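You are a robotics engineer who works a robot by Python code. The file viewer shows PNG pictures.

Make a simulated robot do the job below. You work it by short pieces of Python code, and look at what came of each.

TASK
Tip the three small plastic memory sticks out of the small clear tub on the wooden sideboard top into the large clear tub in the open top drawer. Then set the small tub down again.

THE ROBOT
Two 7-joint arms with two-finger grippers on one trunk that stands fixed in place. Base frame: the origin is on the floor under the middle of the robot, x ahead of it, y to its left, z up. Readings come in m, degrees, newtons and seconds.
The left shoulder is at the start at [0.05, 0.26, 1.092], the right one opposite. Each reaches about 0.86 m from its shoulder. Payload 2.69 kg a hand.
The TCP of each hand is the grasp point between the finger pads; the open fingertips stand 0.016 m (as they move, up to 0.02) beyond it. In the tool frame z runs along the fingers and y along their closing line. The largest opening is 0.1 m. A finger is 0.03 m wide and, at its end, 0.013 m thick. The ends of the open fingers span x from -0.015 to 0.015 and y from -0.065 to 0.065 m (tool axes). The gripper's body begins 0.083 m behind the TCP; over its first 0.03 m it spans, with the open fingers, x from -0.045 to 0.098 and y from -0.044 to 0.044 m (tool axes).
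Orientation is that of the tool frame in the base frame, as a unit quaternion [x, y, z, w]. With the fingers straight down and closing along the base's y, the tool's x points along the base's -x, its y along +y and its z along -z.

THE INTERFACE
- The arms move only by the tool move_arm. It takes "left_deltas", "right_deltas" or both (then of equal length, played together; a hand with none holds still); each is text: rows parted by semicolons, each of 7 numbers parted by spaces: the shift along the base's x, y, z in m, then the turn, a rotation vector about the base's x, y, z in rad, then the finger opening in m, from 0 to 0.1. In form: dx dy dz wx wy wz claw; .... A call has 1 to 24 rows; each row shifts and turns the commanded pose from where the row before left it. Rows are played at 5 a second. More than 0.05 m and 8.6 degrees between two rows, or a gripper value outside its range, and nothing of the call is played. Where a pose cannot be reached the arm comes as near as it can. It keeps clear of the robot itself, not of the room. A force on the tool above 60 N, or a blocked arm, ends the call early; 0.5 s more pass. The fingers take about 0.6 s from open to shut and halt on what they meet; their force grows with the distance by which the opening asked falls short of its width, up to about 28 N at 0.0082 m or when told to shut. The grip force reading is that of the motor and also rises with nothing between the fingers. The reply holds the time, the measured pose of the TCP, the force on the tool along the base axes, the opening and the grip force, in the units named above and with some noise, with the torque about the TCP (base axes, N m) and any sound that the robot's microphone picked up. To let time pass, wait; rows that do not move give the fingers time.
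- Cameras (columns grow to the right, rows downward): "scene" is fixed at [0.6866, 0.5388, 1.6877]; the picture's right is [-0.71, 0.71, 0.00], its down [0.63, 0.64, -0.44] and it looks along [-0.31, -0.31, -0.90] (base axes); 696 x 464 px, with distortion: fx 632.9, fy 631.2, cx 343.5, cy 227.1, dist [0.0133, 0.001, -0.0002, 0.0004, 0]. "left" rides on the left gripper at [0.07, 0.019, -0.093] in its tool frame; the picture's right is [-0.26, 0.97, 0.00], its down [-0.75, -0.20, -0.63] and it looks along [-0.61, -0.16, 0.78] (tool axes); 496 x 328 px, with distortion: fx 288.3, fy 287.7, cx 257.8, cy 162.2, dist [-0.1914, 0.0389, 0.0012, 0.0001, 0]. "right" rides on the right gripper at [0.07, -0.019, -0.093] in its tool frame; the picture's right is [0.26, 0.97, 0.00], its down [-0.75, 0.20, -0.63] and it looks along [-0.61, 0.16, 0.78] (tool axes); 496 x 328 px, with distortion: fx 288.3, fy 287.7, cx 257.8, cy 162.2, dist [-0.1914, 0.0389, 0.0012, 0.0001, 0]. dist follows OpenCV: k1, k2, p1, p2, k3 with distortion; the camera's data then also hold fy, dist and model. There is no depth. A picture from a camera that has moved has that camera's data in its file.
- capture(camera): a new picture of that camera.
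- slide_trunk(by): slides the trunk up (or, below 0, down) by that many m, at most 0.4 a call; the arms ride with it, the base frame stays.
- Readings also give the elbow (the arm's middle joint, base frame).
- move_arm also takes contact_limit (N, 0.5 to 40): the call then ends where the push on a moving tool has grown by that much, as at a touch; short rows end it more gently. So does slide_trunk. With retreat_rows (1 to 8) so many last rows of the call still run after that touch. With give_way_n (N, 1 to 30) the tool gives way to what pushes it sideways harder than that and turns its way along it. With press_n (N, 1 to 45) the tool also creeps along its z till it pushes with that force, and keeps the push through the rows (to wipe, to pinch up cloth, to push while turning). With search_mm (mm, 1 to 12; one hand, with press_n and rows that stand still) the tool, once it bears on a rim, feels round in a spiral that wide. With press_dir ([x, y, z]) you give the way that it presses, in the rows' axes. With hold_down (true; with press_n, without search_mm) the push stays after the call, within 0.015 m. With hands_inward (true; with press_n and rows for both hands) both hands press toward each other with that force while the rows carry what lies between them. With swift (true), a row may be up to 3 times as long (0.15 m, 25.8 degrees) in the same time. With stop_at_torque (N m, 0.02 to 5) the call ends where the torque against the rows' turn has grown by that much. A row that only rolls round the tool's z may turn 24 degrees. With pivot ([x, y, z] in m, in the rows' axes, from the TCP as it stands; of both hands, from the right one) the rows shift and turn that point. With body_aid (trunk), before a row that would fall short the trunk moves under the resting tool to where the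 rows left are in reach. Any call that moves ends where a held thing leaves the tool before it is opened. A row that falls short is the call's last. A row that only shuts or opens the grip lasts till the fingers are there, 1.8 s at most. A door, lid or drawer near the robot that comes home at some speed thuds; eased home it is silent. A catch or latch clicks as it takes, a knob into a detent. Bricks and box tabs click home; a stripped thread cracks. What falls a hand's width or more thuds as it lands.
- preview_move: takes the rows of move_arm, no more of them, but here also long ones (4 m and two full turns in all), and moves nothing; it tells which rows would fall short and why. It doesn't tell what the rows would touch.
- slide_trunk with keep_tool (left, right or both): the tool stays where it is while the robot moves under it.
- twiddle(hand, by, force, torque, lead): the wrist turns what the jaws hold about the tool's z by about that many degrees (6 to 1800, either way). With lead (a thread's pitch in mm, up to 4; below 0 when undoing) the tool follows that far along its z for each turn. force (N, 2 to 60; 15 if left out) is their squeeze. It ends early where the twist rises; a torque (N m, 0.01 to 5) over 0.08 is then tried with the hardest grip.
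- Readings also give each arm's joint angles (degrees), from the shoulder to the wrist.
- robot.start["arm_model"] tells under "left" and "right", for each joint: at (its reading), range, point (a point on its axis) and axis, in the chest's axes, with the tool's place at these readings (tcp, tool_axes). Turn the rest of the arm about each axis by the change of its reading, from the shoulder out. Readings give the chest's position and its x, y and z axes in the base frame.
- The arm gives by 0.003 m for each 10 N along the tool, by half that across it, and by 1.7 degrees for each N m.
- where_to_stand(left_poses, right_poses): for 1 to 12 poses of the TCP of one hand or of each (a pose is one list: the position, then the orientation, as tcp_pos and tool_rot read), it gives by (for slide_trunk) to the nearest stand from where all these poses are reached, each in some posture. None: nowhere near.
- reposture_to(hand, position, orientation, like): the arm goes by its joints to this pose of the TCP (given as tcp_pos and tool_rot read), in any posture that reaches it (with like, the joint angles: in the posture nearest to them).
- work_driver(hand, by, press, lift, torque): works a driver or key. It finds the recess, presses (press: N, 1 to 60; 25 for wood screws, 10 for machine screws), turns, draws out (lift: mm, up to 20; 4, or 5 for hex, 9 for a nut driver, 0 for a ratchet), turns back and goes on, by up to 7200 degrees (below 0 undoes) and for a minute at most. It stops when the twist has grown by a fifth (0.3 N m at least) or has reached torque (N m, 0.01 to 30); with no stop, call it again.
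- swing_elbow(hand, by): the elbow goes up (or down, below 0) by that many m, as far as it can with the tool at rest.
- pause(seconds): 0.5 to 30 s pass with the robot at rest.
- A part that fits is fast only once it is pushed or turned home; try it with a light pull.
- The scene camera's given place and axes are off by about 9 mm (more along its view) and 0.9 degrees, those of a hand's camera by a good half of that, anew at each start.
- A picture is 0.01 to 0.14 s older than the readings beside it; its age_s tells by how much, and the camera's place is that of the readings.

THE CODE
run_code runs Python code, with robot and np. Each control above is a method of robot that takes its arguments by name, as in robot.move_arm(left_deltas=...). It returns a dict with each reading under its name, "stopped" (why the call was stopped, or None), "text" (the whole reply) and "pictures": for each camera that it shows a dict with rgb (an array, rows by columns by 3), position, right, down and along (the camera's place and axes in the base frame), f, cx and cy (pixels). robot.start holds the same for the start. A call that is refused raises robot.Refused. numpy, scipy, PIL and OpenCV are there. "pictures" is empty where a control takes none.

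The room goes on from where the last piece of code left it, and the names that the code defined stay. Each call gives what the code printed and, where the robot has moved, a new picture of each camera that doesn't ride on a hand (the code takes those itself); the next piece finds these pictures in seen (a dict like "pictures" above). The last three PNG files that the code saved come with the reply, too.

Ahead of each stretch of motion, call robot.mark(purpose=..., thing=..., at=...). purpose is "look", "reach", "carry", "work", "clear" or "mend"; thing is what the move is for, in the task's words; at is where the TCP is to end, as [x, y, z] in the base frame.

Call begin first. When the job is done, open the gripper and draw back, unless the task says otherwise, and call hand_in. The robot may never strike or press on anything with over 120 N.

Request:
begin()

```text
The code runs in /workdir/runs/start0.
time_s: 0.0
left_tcp_pos: [0.3862, 0.4492, 0.9871]
left_tool_rot: [0.001, 1.0, 0.0, 0.001]
left_force: [-0.5, -0.2, 0.0]
left_wrist_torque: [-0.01, 0.0, 0.04]
left_width: 0.1
left_grasp_force: 0.0
left_joint angles: [-12.3, 106.7, 19.5, 111.8, 107.5, -89.9, 26.5]
left_elbow: [0.0917, 0.5752, 1.1874]
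right_tcp_pos: [0.4439, 0.0218, 1.0836]
right_tool_rot: [0.001, 1.0, 0.0, 0.0]
right_force: [0.3, 0.5, -0.1]
right_wrist_torque: [0.0, 0.0, -0.02]
right_width: 0.0998
right_grasp_force: 0.1
right_joint angles: [117.1, 7.0, -90.8, 80.4, -63.8, 96.7, -105.2]
right_elbow: [0.3449, -0.2804, 1.2437]
trunk travel left (down, up): [-0.15, 0.173]
chest position: [-0.0011, 0.0004, 1.0907]
chest axes: [[1.0, -0.0002, 0.0], [0.0002, 1.0, 0.0], [0.0, 0.0, 1.0]]
at 0 s; pictures: scene
```

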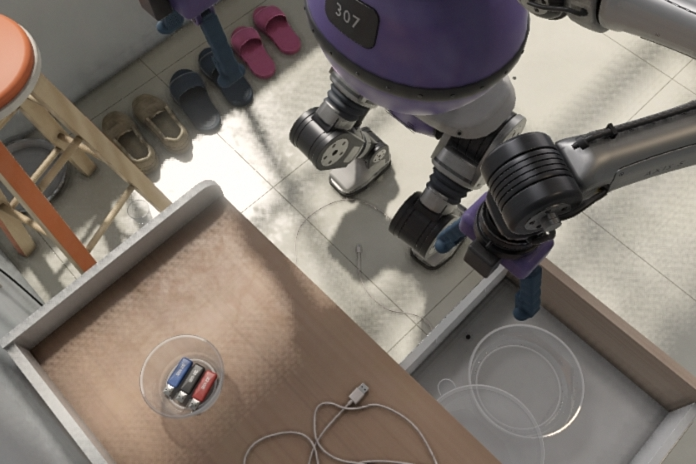

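```python
import numpy as np, cv2
from PIL import Image
print(robot.start.keys())
print(robot.start['arm_model'])
P={}
for c in ['scene','left','right']:
    r=robot.capture(camera=c)
    P[c]=r['pictures'][c]
    print(c,{k:v for k,v in P[c].items() if k!='rgb'})
    im=Image.fromarray(P[c]['rgb']); im.resize((im.width*2,im.height*2),Image.LANCZOS).save(f'{c}0.png')
```

```text
dict_keys(['stopped', 'text', 'time_s', 'left_tcp_pos', 'left_tool_rot', 'left_force', 'left_wrist_torque', 'left_width', 'left_grasp_force', 'left_joint angles', 'left_elbow', 'right_tcp_pos', 'right_tool_rot', 'right_force', 'right_wrist_torque', 'right_width', 'right_grasp_force', 'right_joint angles', 'right_elbow', 'trunk travel left (down, up)', 'chest position', 'chest axes', 'pictures', 'arm_model'])
{'left': {'at': [-12.34, 106.68, 19.48, 111.84, 107.53, -89.9, 26.45], 'range': [[-66.0, 170.0], [-23.0, 147.0], [-147.0, 147.0], [2.0, 144.0], [-164.0, 164.0], [-115.0, 115.0], [-172.0, 172.0]], 'point': [[0.05, 0.1914, 0.0], [0.05, 0.26, 0.0], [0.0561, 0.3548, 0.0278], [0.09, 0.5742, 0.0947], [0.1902, 0.5457, 0.1006], [0.3851, 0.4488, 0.1002], [0.3851, 0.4489, 0.0452]], 'axis': [[0.0, -1.0, 0.0], [0.9769, 0.0, -0.2137], [-0.0613, -0.9579, -0.2804], [0.1327, 0.2706, -0.9535], [-0.8955, 0.4451, 0.0016], [-0.4451, -0.8955, -0.0002], [-0.0002, -0.0001, 1.0]], 'slides': [False, False, False, False, False, False, False], 'tcp': [0.3851, 0.4489, -0.1048], 'tool_axes': [[-1.0, -0.0004, -0.0002], [-0.0004, 1.0, 0.0001], [0.0002, 0.0001, -1.0]]}, 'right': {'at': [117.07, 7.0, -90.84, 80.4, -63.82, 96.68, -105.17], 'range': [[-66.0, 170.0], [-23.0, 147.0], [-147.0, 147.0], [2.0, 144.0], [-164.0, 164.0], [-115.0, 115.0], [-172.0, 172.0]], 'point': [[0.05, -0.1914, 0.0], [0.05, -0.26, 0.0], [0.1375, -0.2721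, 0.0447], [0.344, -0.2804, 0.1499], [0.3877, -0.188, 0.1707], [0.4445, 0.0205, 0.1962], [0.4446, 0.0206, 0.1412]], 'axis': [[0.0, -1.0, 0.0], [0.4551, 0.0, -0.8905], [0.8838, -0.1219, 0.4517], [-0.4534, 0.0145, 0.8912], [0.261, 0.9582, 0.1172], [-0.9648, 0.2628, -0.0002], [0.0004, 0.0008, -1.0]], 'slides': [False, False, False, False, False, False, False], 'tcp': [0.4446, 0.0207, -0.0088], 'tool_axes': [[-1.0, 0.0012, -0.0004], [0.0012, 1.0, 0.0008], [0.0004, 0.0008, -1.0]]}}
scene {'position': array([0.6866, 0.5388, 1.6877]), 'right': array([-0.7075,  0.7067,  0.    ]), 'down': array([ 0.6342,  0.635 , -0.4412]), 'along': array([-0.3118, -0.3121, -0.8974]), 'f': 632.9, 'cx': 343.5, 'cy': 227.1, 'fy': 631.2, 'dist': array([ 0.0133,  0.001 , -0.0002,  0.0004,  0.    ]), 'model': 'radial', 'age_s': 0.018}
left {'position': array([0.3141, 0.4662, 1.0797]), 'right': array([ 2.574e-01,  9.663e-01, -6.000e-04]), 'down': array([ 0.751 , -0.1996,  0.6294]), 'along': array([ 0.6082, -0.1625, -0.7771]), 'f': 288.3, 'cx': 257.8, 'cy': 162.2, 'fy': 287.7, 'dist': array([-1.914e-01,  3.890e-02,  1.200e-03,  1.000e-04,  0.000e+00]), 'model': 'radial', 'age_s': 0.045}
right {'position': array([0.3744, 0.0027, 1.1756]), 'right': array([-2.578e-01,  9.662e-01,  3.000e-04]), 'down': array([0.7499, 0.1999, 0.6306]), 'along': array([ 0.6092,  0.1628, -0.7761]), 'f': 288.3, 'cx': 257.8, 'cy': 162.2, 'fy': 287.7, 'dist': array([-1.914e-01,  3.890e-02,  1.200e-03,  1.000e-04,  0.000e+00]), 'model': 'radial', 'age_s': 0.047}
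at 0 s; pictures: scene0.png, left0.png, right0.png
```

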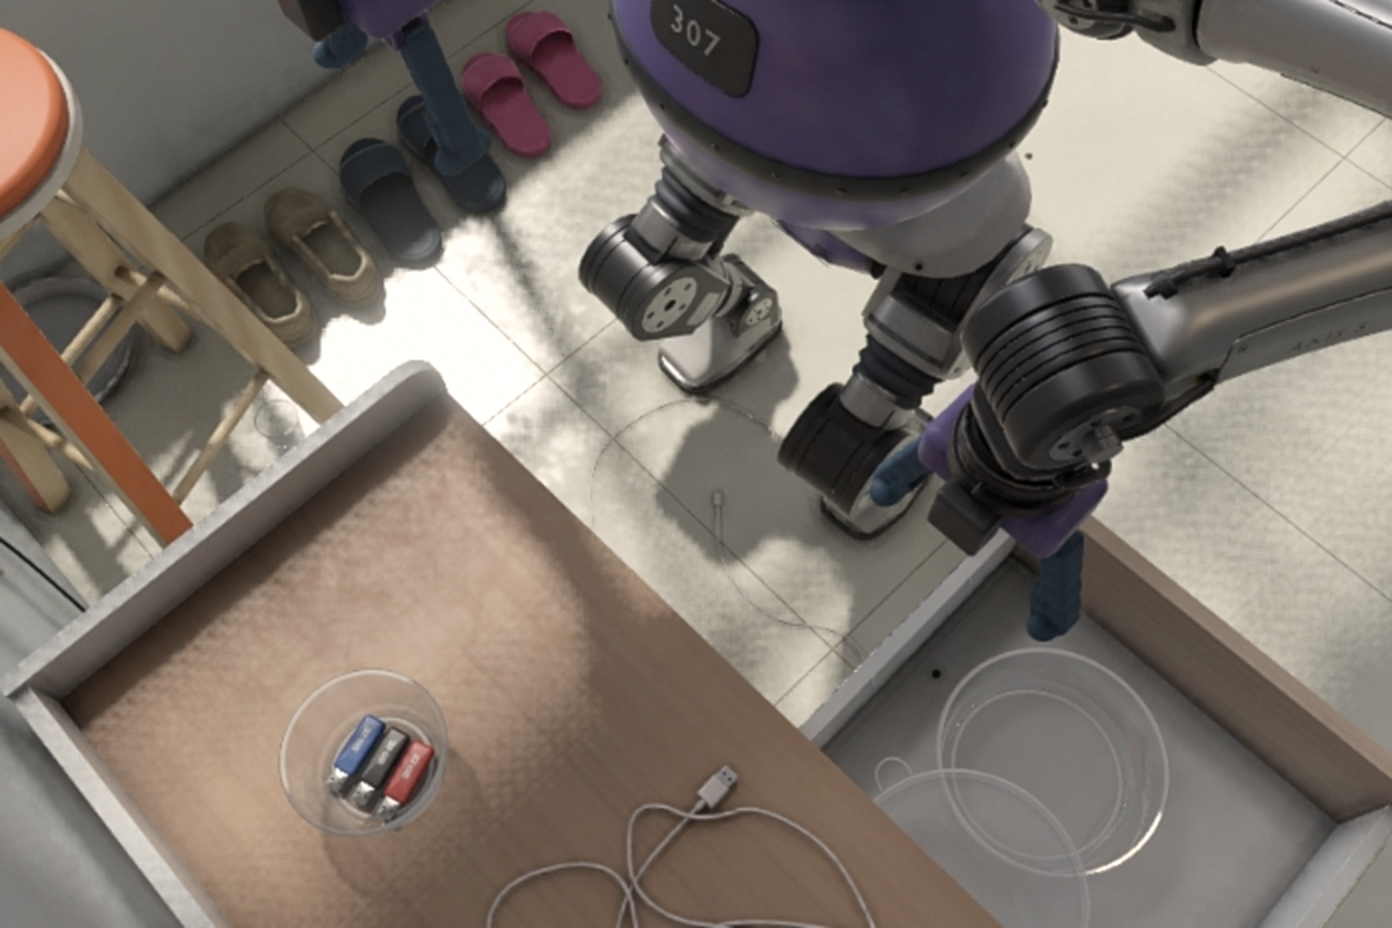

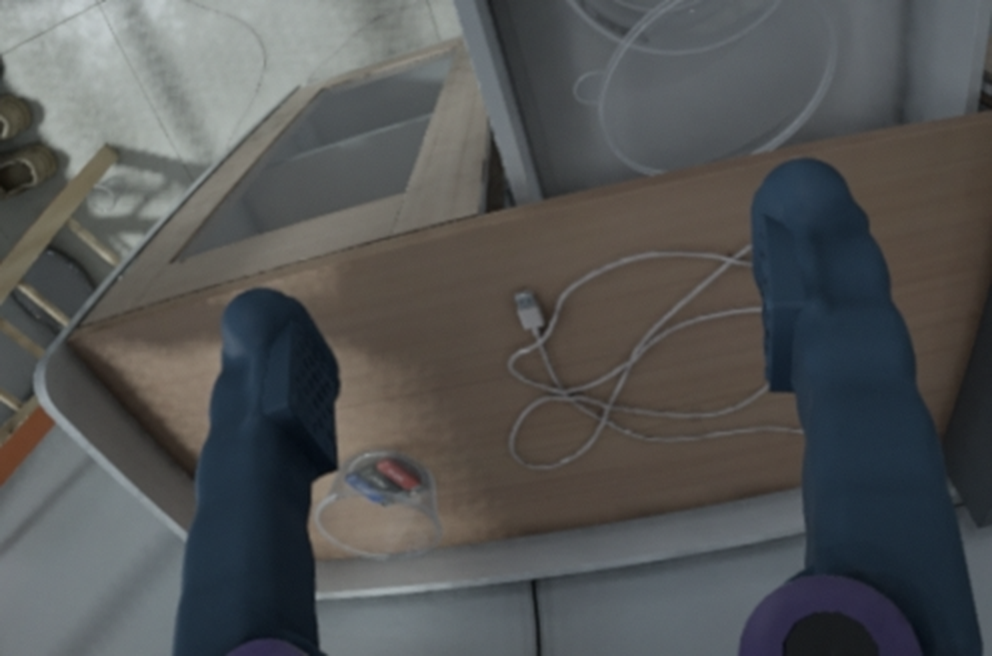

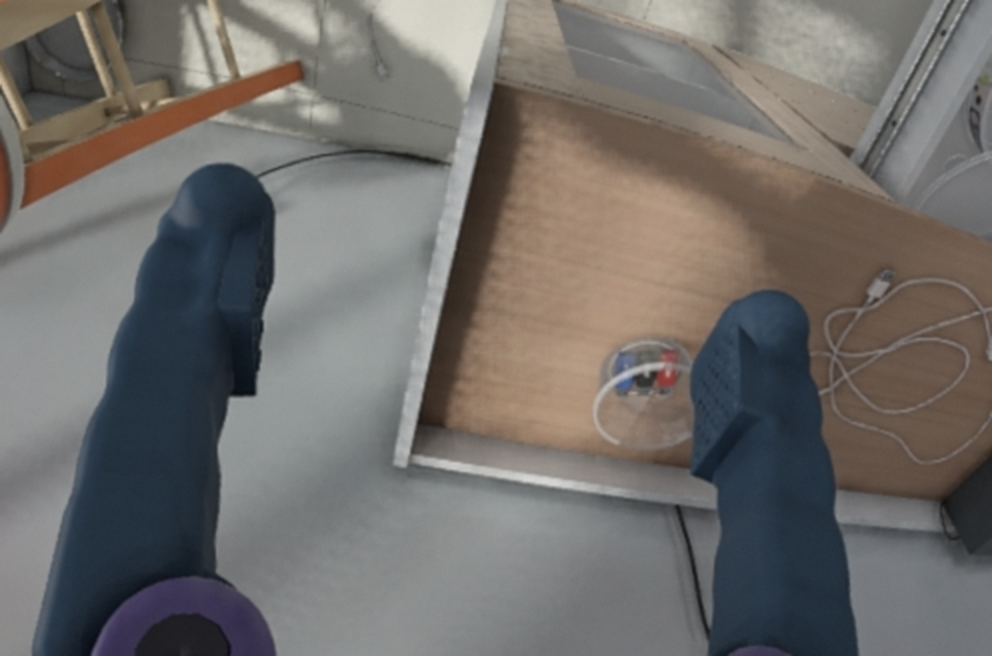

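```python
def ray(p,uv):
    K=np.array([[p['f'],0,p['cx']],[0,p['fy'],p['cy']],[0,0,1]])
    n=cv2.undistortPointsIter(np.array([[uv]],float),K,np.array(p['dist']),None,None,(3,100,1e-9))[0,0] if hasattr(cv2,'undistortPointsIter') else cv2.undistortPoints(np.array([[uv]],float),K,np.array(p['dist']))[0,0]
    d=n[0]*np.array(p['right'])+n[1]*np.array(p['down'])+np.array(p['along'])
    return np.array(p['position']),d/np.linalg.norm(d)
def proj(p,X):
    X=np.atleast_2d(X)-p['position']
    c=np.stack([X@p['right'],X@p['down'],X@p['along']],1)
    K=np.array([[p['f'],0,p['cx']],[0,p['fy'],p['cy']],[0,0,1]])
    return cv2.projectPoints(c,np.zeros(3),np.zeros(3),K,np.array(p['dist']))[0][:,0]
def onz(p,uv,z):
    o,d=ray(p,uv); return o+d*(z-o[2])/d[2]
def tri(*a):
    A=np.zeros((3,3));b=np.zeros(3);R=[ray(p,uv) for p,uv in a]
    for o,d in R:
        M=np.eye(3)-np.outer(d,d);A+=M;b+=M@o
    X=np.linalg.solve(A,b)
    return X,[round(float(np.linalg.norm(np.cross(X-o,d))),4) for o,d in R]
def crop(p,box,s,name,gain=None,pts=None):
    x0,y0,x1,y1=box
    a=p['rgb'][y0:y1,x0:x1].astype(float)
    if gain:
        lo,hi=np.percentile(a,[0.5,99.7]); a=np.clip((a-lo)/(hi-lo)*255,0,255)
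    a=cv2.resize(a.astype(np.uint8),None,fx=s,fy=s,interpolation=cv2.INTER_CUBIC)
    a=np.ascontiguousarray(a)
    st=10 if (x1-x0)<160 else 20
    for x in range((x0//st+1)*st,x1,st):
        X=int((x-x0+.5)*s); cv2.line(a,(X,0),(X,8),(255,255,0),1); cv2.putText(a,str(x),(X-12,20),0,0.4,(255,255,0),1)
    for y in range((y0//st+1)*st,y1,st):
        Y=int((y-y0+.5)*s); cv2.line(a,(0,Y),(8,Y),(255,255,0),1); cv2.putText(a,str(y),(10,Y+4),0,0.4,(255,255,0),1)
    if pts is not None:
        for u,v in pts: cv2.circle(a,(int((u-x0+.5)*s),int((v-y0+.5)*s)),1,(0,255,0),-1)
    Image.fromarray(a).save(name)
crop(P['scene'],(125,320,245,435),8,'a.png',1)
crop(P['scene'],(390,260,696,464),4,'b.png',1)
crop(P['left'],(220,0,496,130),4,'c.png',1)
```

```text
at 0 s; pictures: a.png, b.png, c.png
```

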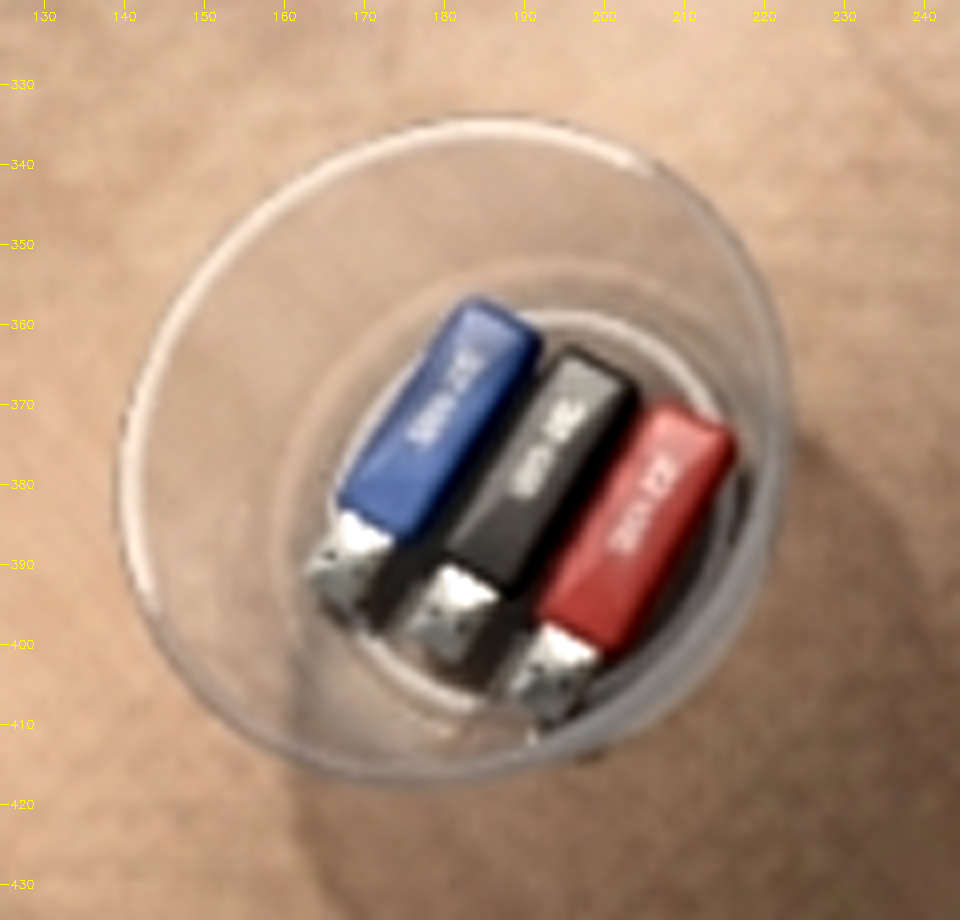

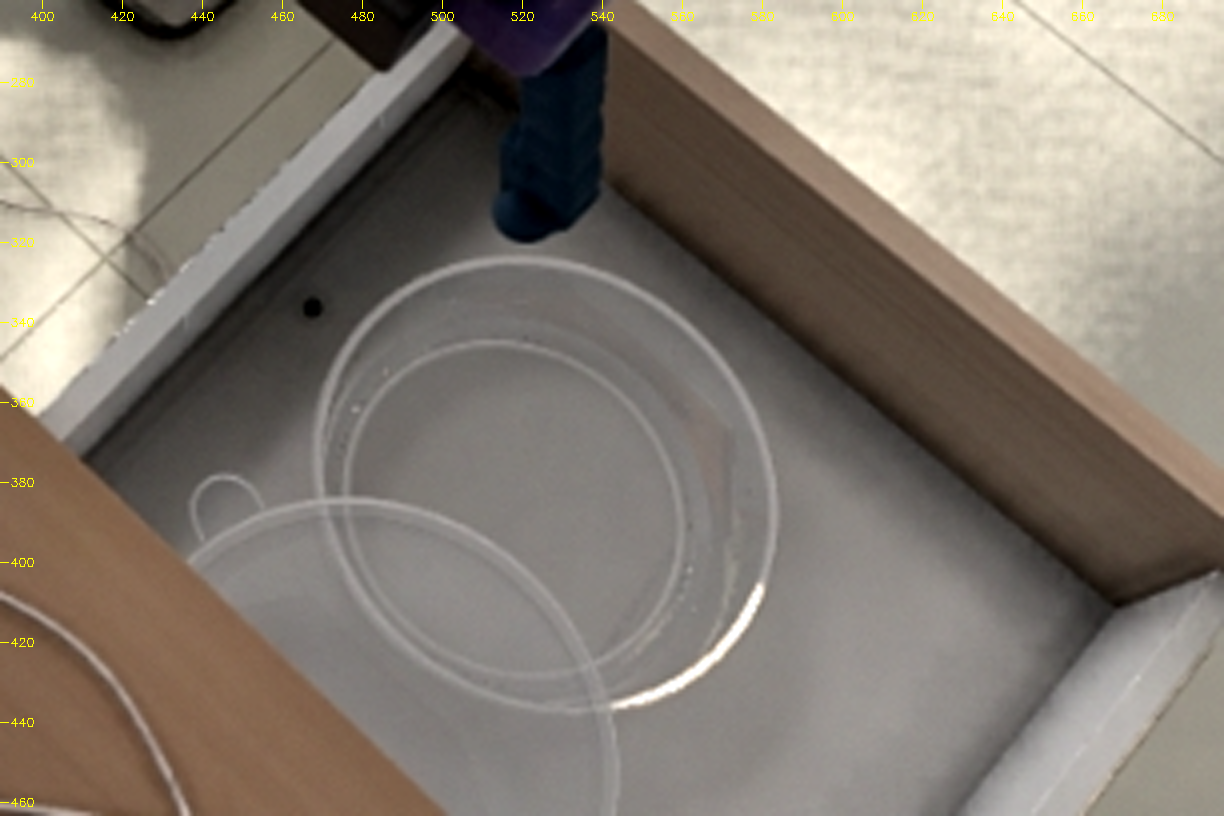

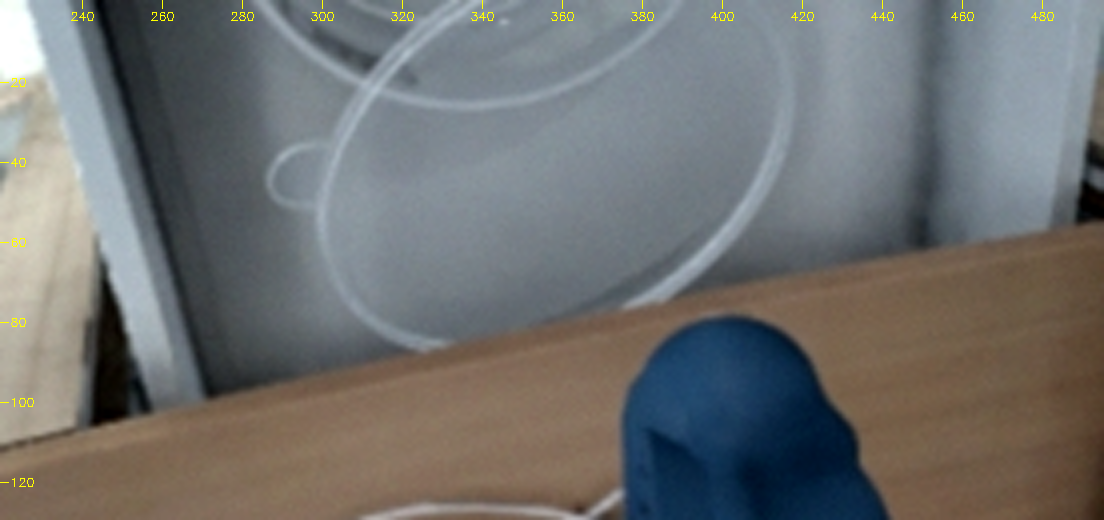

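```python
crop(P['left'],(140,205,240,305),9,'a2.png',1)
crop(P['right'],(280,150,380,250),9,'b2.png',1)
crop(P['right'],(396,0,496,180),6,'c2.png',1)
```

```text
at 0 s; pictures: a2.png, b2.png, c2.png
```

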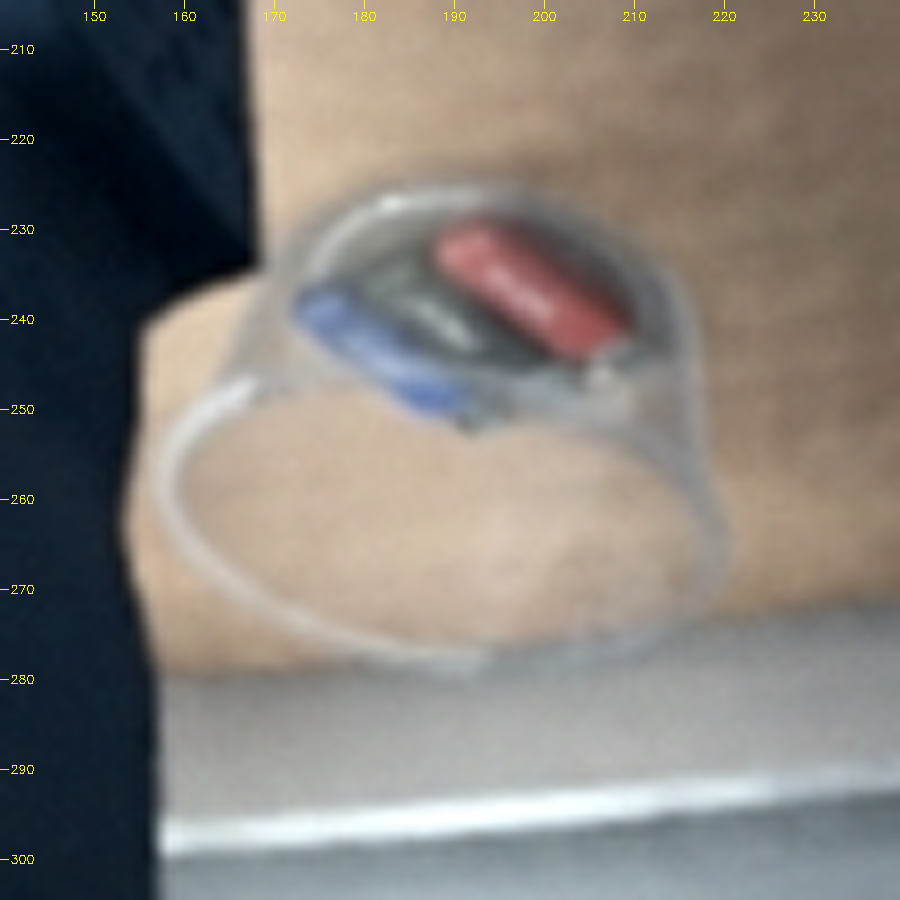

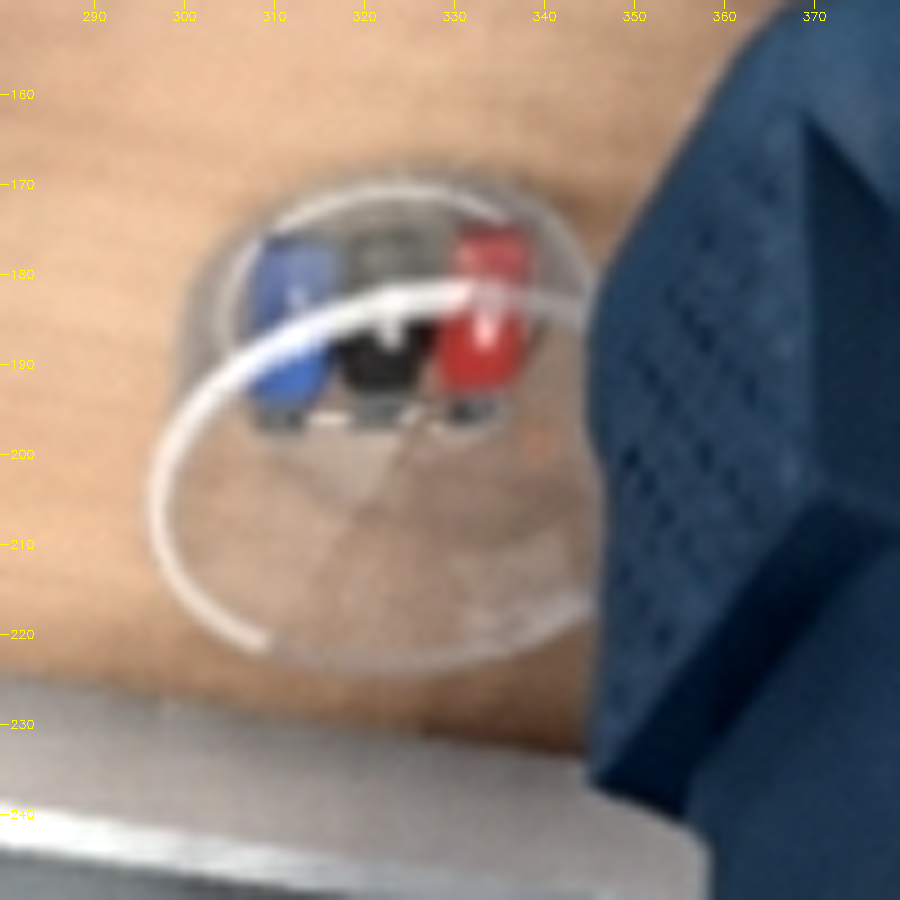

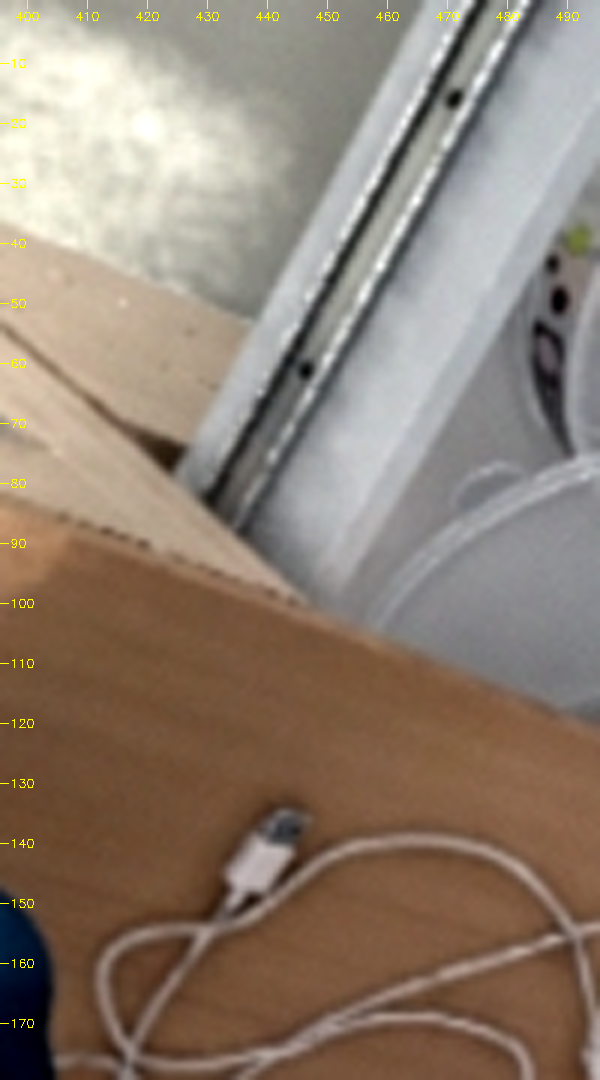

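```python
S,L,Rr=P['scene'],P['left'],P['right']
print('plug',tri((S,(358.3,393.8)),(L,(263.7,155.3)),(Rr,(440,143))))
print('plug SL',tri((S,(358.3,393.8)),(L,(263.7,155.3))), tri((S,(358.3,393.8)),(Rr,(440,143))),tri((L,(263.7,155.3)),(Rr,(440,143))))
print('red',tri((S,(205,382.5)),(L,(197.5,236.5)),(Rr,(333.5,184))))
print('black',tri((S,(193,375.5)),(L,(188,240)),(Rr,(322.7,184))))
print('corner',tri((S,(221,196)),(L,(36.5,167.5)),(Rr,(248,41))))
print('corner2',tri((S,(31,351)),(Rr,(208.5,212.5))))
print('cross',tri((S,(316,444)),(L,(281.5,197)),(Rr,(417,177))))
print('tab',tri((S,(446,387)),(L,(296,43.5)),(Rr,(477,82))))
def pix(pts,box,s): return [(box[0]+x/s-.5,box[1]+y/s-.5) for x,y in pts]
from scipy.optimize import least_squares
def fitcircle(obs,x0,tilt=False):
    def res(x):
        n=np.array([x[4],x[5],1]) if tilt else np.array([0,0,1.]); n=n/np.linalg.norm(n)
        a=np.cross(n,[0,1,0]);a/=np.linalg.norm(a);b=np.cross(n,a)
        t=np.linspace(0,2*np.pi,1500)
        C=x[:3]+x[3]*(np.outer(np.cos(t),a)+np.outer(np.sin(t),b))
        out=[]
        for p,pts in obs:
            U=proj(p,C); T=np.gradient(U,axis=0);T/=np.linalg.norm(T,axis=1)[:,None]
            for q in pts:
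                d=U-q;i=np.argmin((d**2).sum(1)); out.append(d[i,0]*T[i,1]-d[i,1]*T[i,0])
        return np.array(out)
    r=least_squares(res,x0,diff_step=1e-4); return r.x.round(4),np.abs(r.fun).mean().round(2)
sS=pix([(500,126),(630,162),(740,270),(785,410),(765,560),(690,680),(560,760),(420,782),(280,745),(150,610),(130,470),(165,330),(260,212),(380,145)],(125,320),8)
sL=pix([(245,388),(185,430),(167,485),(200,560),(300,625),(450,660),(620,645),(700,600),(720,550),(690,485),(600,430)],(140,205),9)
sR=pix([(460,295),(350,308),(250,360),(180,435),(157,510),(185,590),(260,640),(400,665),(520,640),(570,312)],(280,150),9)
print('small rim',fitcircle([(S,sS),(L,sL),(Rr,sR)],[.66,.2,.85,.05]))
print('small rim LR',fitcircle([(L,sL),(Rr,sR)],[.66,.2,.85,.05]))
print('small rim SL',fitcircle([(S,sS),(L,sL)],[.66,.2,.85,.05]))
print('small rim SR',fitcircle([(S,sS),(Rr,sR)],[.66,.2,.85,.05]))
bS=pix([(520,260),(620,282),(710,350),(765,450),(772,540),(740,630),(660,695),(570,710),(470,685),(380,615),(325,520),(320,430),(360,330),(430,280)],(390,260),4)
bL=pix([(265,8),(320,60),(390,95),(470,106),(550,92),(620,58),(670,12)],(220,0),4)
print('big rim',fitcircle([(S,bS),(L,bL)],[.4,.5,.75,.08]))
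lS=pix([(195,562),(260,517),(350,502),(440,520),(520,570),(580,650),(612,750),(612,800)],(390,260),4)
lL=pix([(460,5),(400,55),(345,130),(322,215),(345,290),(420,345),(650,297),(730,225),(778,145),(785,80),(765,30)],(220,0),4)
lR=pix([(385,625),(430,560),(500,505),(580,467)],(396,0),6)
print('lid',fitcircle([(S,lS),(L,lL),(Rr,lR)],[.5,.5,.72,.08,0.3,0.01],True))
print('lid',fitcircle([(S,lS),(L,lL)],[.5,.5,.72,.08,0.3,0.01],True))
```

```text
plug (array([0.55082441, 0.41419651, 0.76608153]), [0.0133, 0.0028, 0.0126])
plug SL (array([0.54159949, 0.41861256, 0.7766992 ]), [0.0051, 0.0051]) (array([0.55154994, 0.41620822, 0.76518958]), [0.0129, 0.0129]) (array([0.56007196, 0.41095893, 0.75976233]), [0.0045, 0.0045])
red (array([0.6948363 , 0.25026374, 0.77144284]), [0.0108, 0.0027, 0.0123])
black (array([0.70029647, 0.22945448, 0.77164592]), [0.0109, 0.0021, 0.0121])
corner (array([0.48071963, 0.02616299, 0.7554491 ]), [0.0135, 0.0074, 0.0117])
corner2 (array([0.84154662, 0.02927808, 0.7717169 ]), [0.0105, 0.0105])
cross (array([0.64025038, 0.42026184, 0.76368857]), [0.0128, 0.0025, 0.012])
tab (array([0.43431679, 0.4922525 , 0.67951181]), [0.016, 0.0052, 0.0117])
small rim (array([0.7052, 0.2379, 0.8189, 0.0569]), np.float64(2.65))
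small rim LR (array([0.7243, 0.2295, 0.8084, 0.0556]), np.float64(1.15))
small rim SL (array([0.7018, 0.2409, 0.82  , 0.0554]), np.float64(0.93))
small rim SR (array([0.7048, 0.2382, 0.8206, 0.0578]), np.float64(3.02))
big rim (array([0.3307, 0.5749, 0.6989, 0.0901]), np.float64(3.7))
lid (array([0.4604, 0.5974, 0.6383, 0.1075, 0.3983, 0.3375]), np.float64(2.41))
lid (array([0.4595, 0.5965, 0.6434, 0.1061, 0.3864, 0.3503]), np.float64(2.64))
at 0 s; pictures: none, as the robot has not moved
```

```python
def avg(c,n=8):
    ps=[robot.capture(camera=c)['pictures'][c] for i in range(n)]
    p=dict(ps[0]); p['rgb']=np.mean([q['rgb'].astype(float) for q in ps],0).round().astype(np.uint8)
    for k in ['position','right','down','along']: p[k]=np.mean([q[k] for q in ps],0)
    return p
S,L,Rr=avg('scene'),avg('left'),avg('right')
print(L['position'],L['along'],Rr['position'],Rr['along'])
crop(S,(230,364,450,464),6,'a.png',1)
crop(L,(240,110,420,250),6,'b.png',1)
crop(Rr,(396,120,496,250),8,'c.png',1)
```

```text
[0.3141 0.4662 1.0797] [ 0.6082 -0.1625 -0.7771] [0.3744 0.0027 1.1756] [ 0.6092  0.1628 -0.7761]
at 0 s; pictures: a.png, b.png, c.png
```

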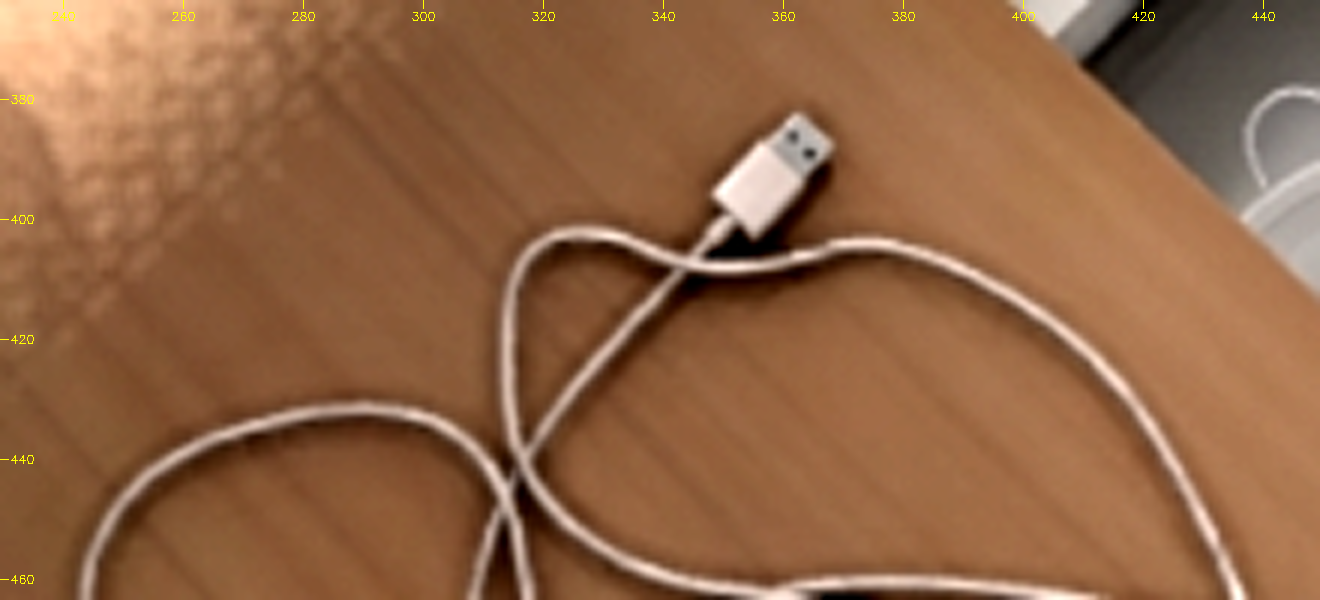

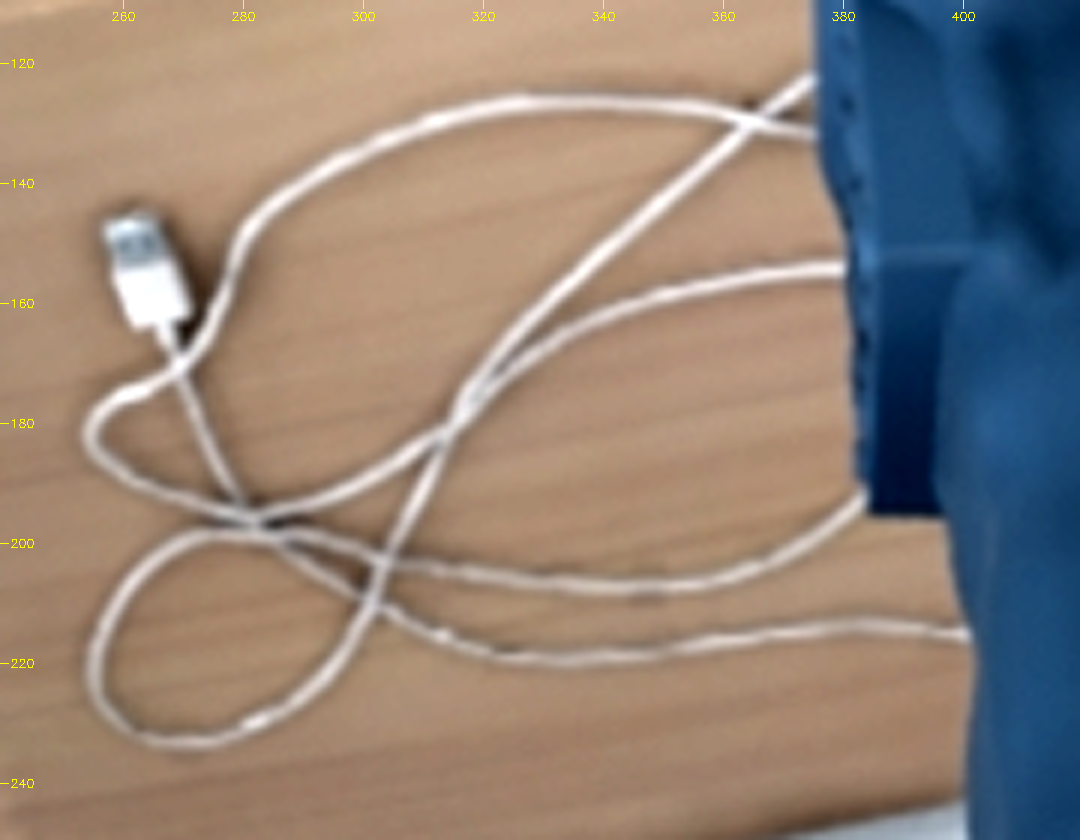

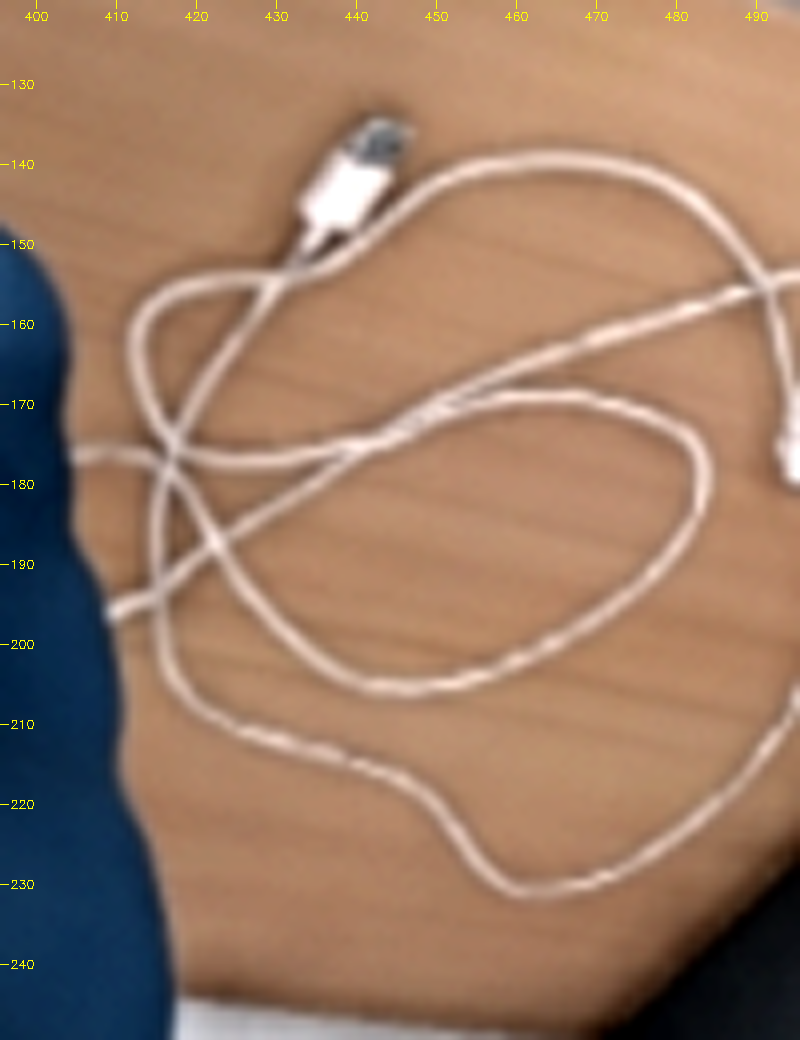

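```python
def big(p,name,s=3,gamma=0.7):
    q=dict(p); q['rgb']=(255*(p['rgb']/255.)**gamma).astype(np.uint8)
    crop(q,(0,0,p['rgb'].shape[1],p['rgb'].shape[0]),s,name)
big(L,'a.png');big(Rr,'b.png');crop(S,(0,150,450,464),3,'c.png')
```

```text
at 0 s; pictures: a.png, b.png, c.png
```

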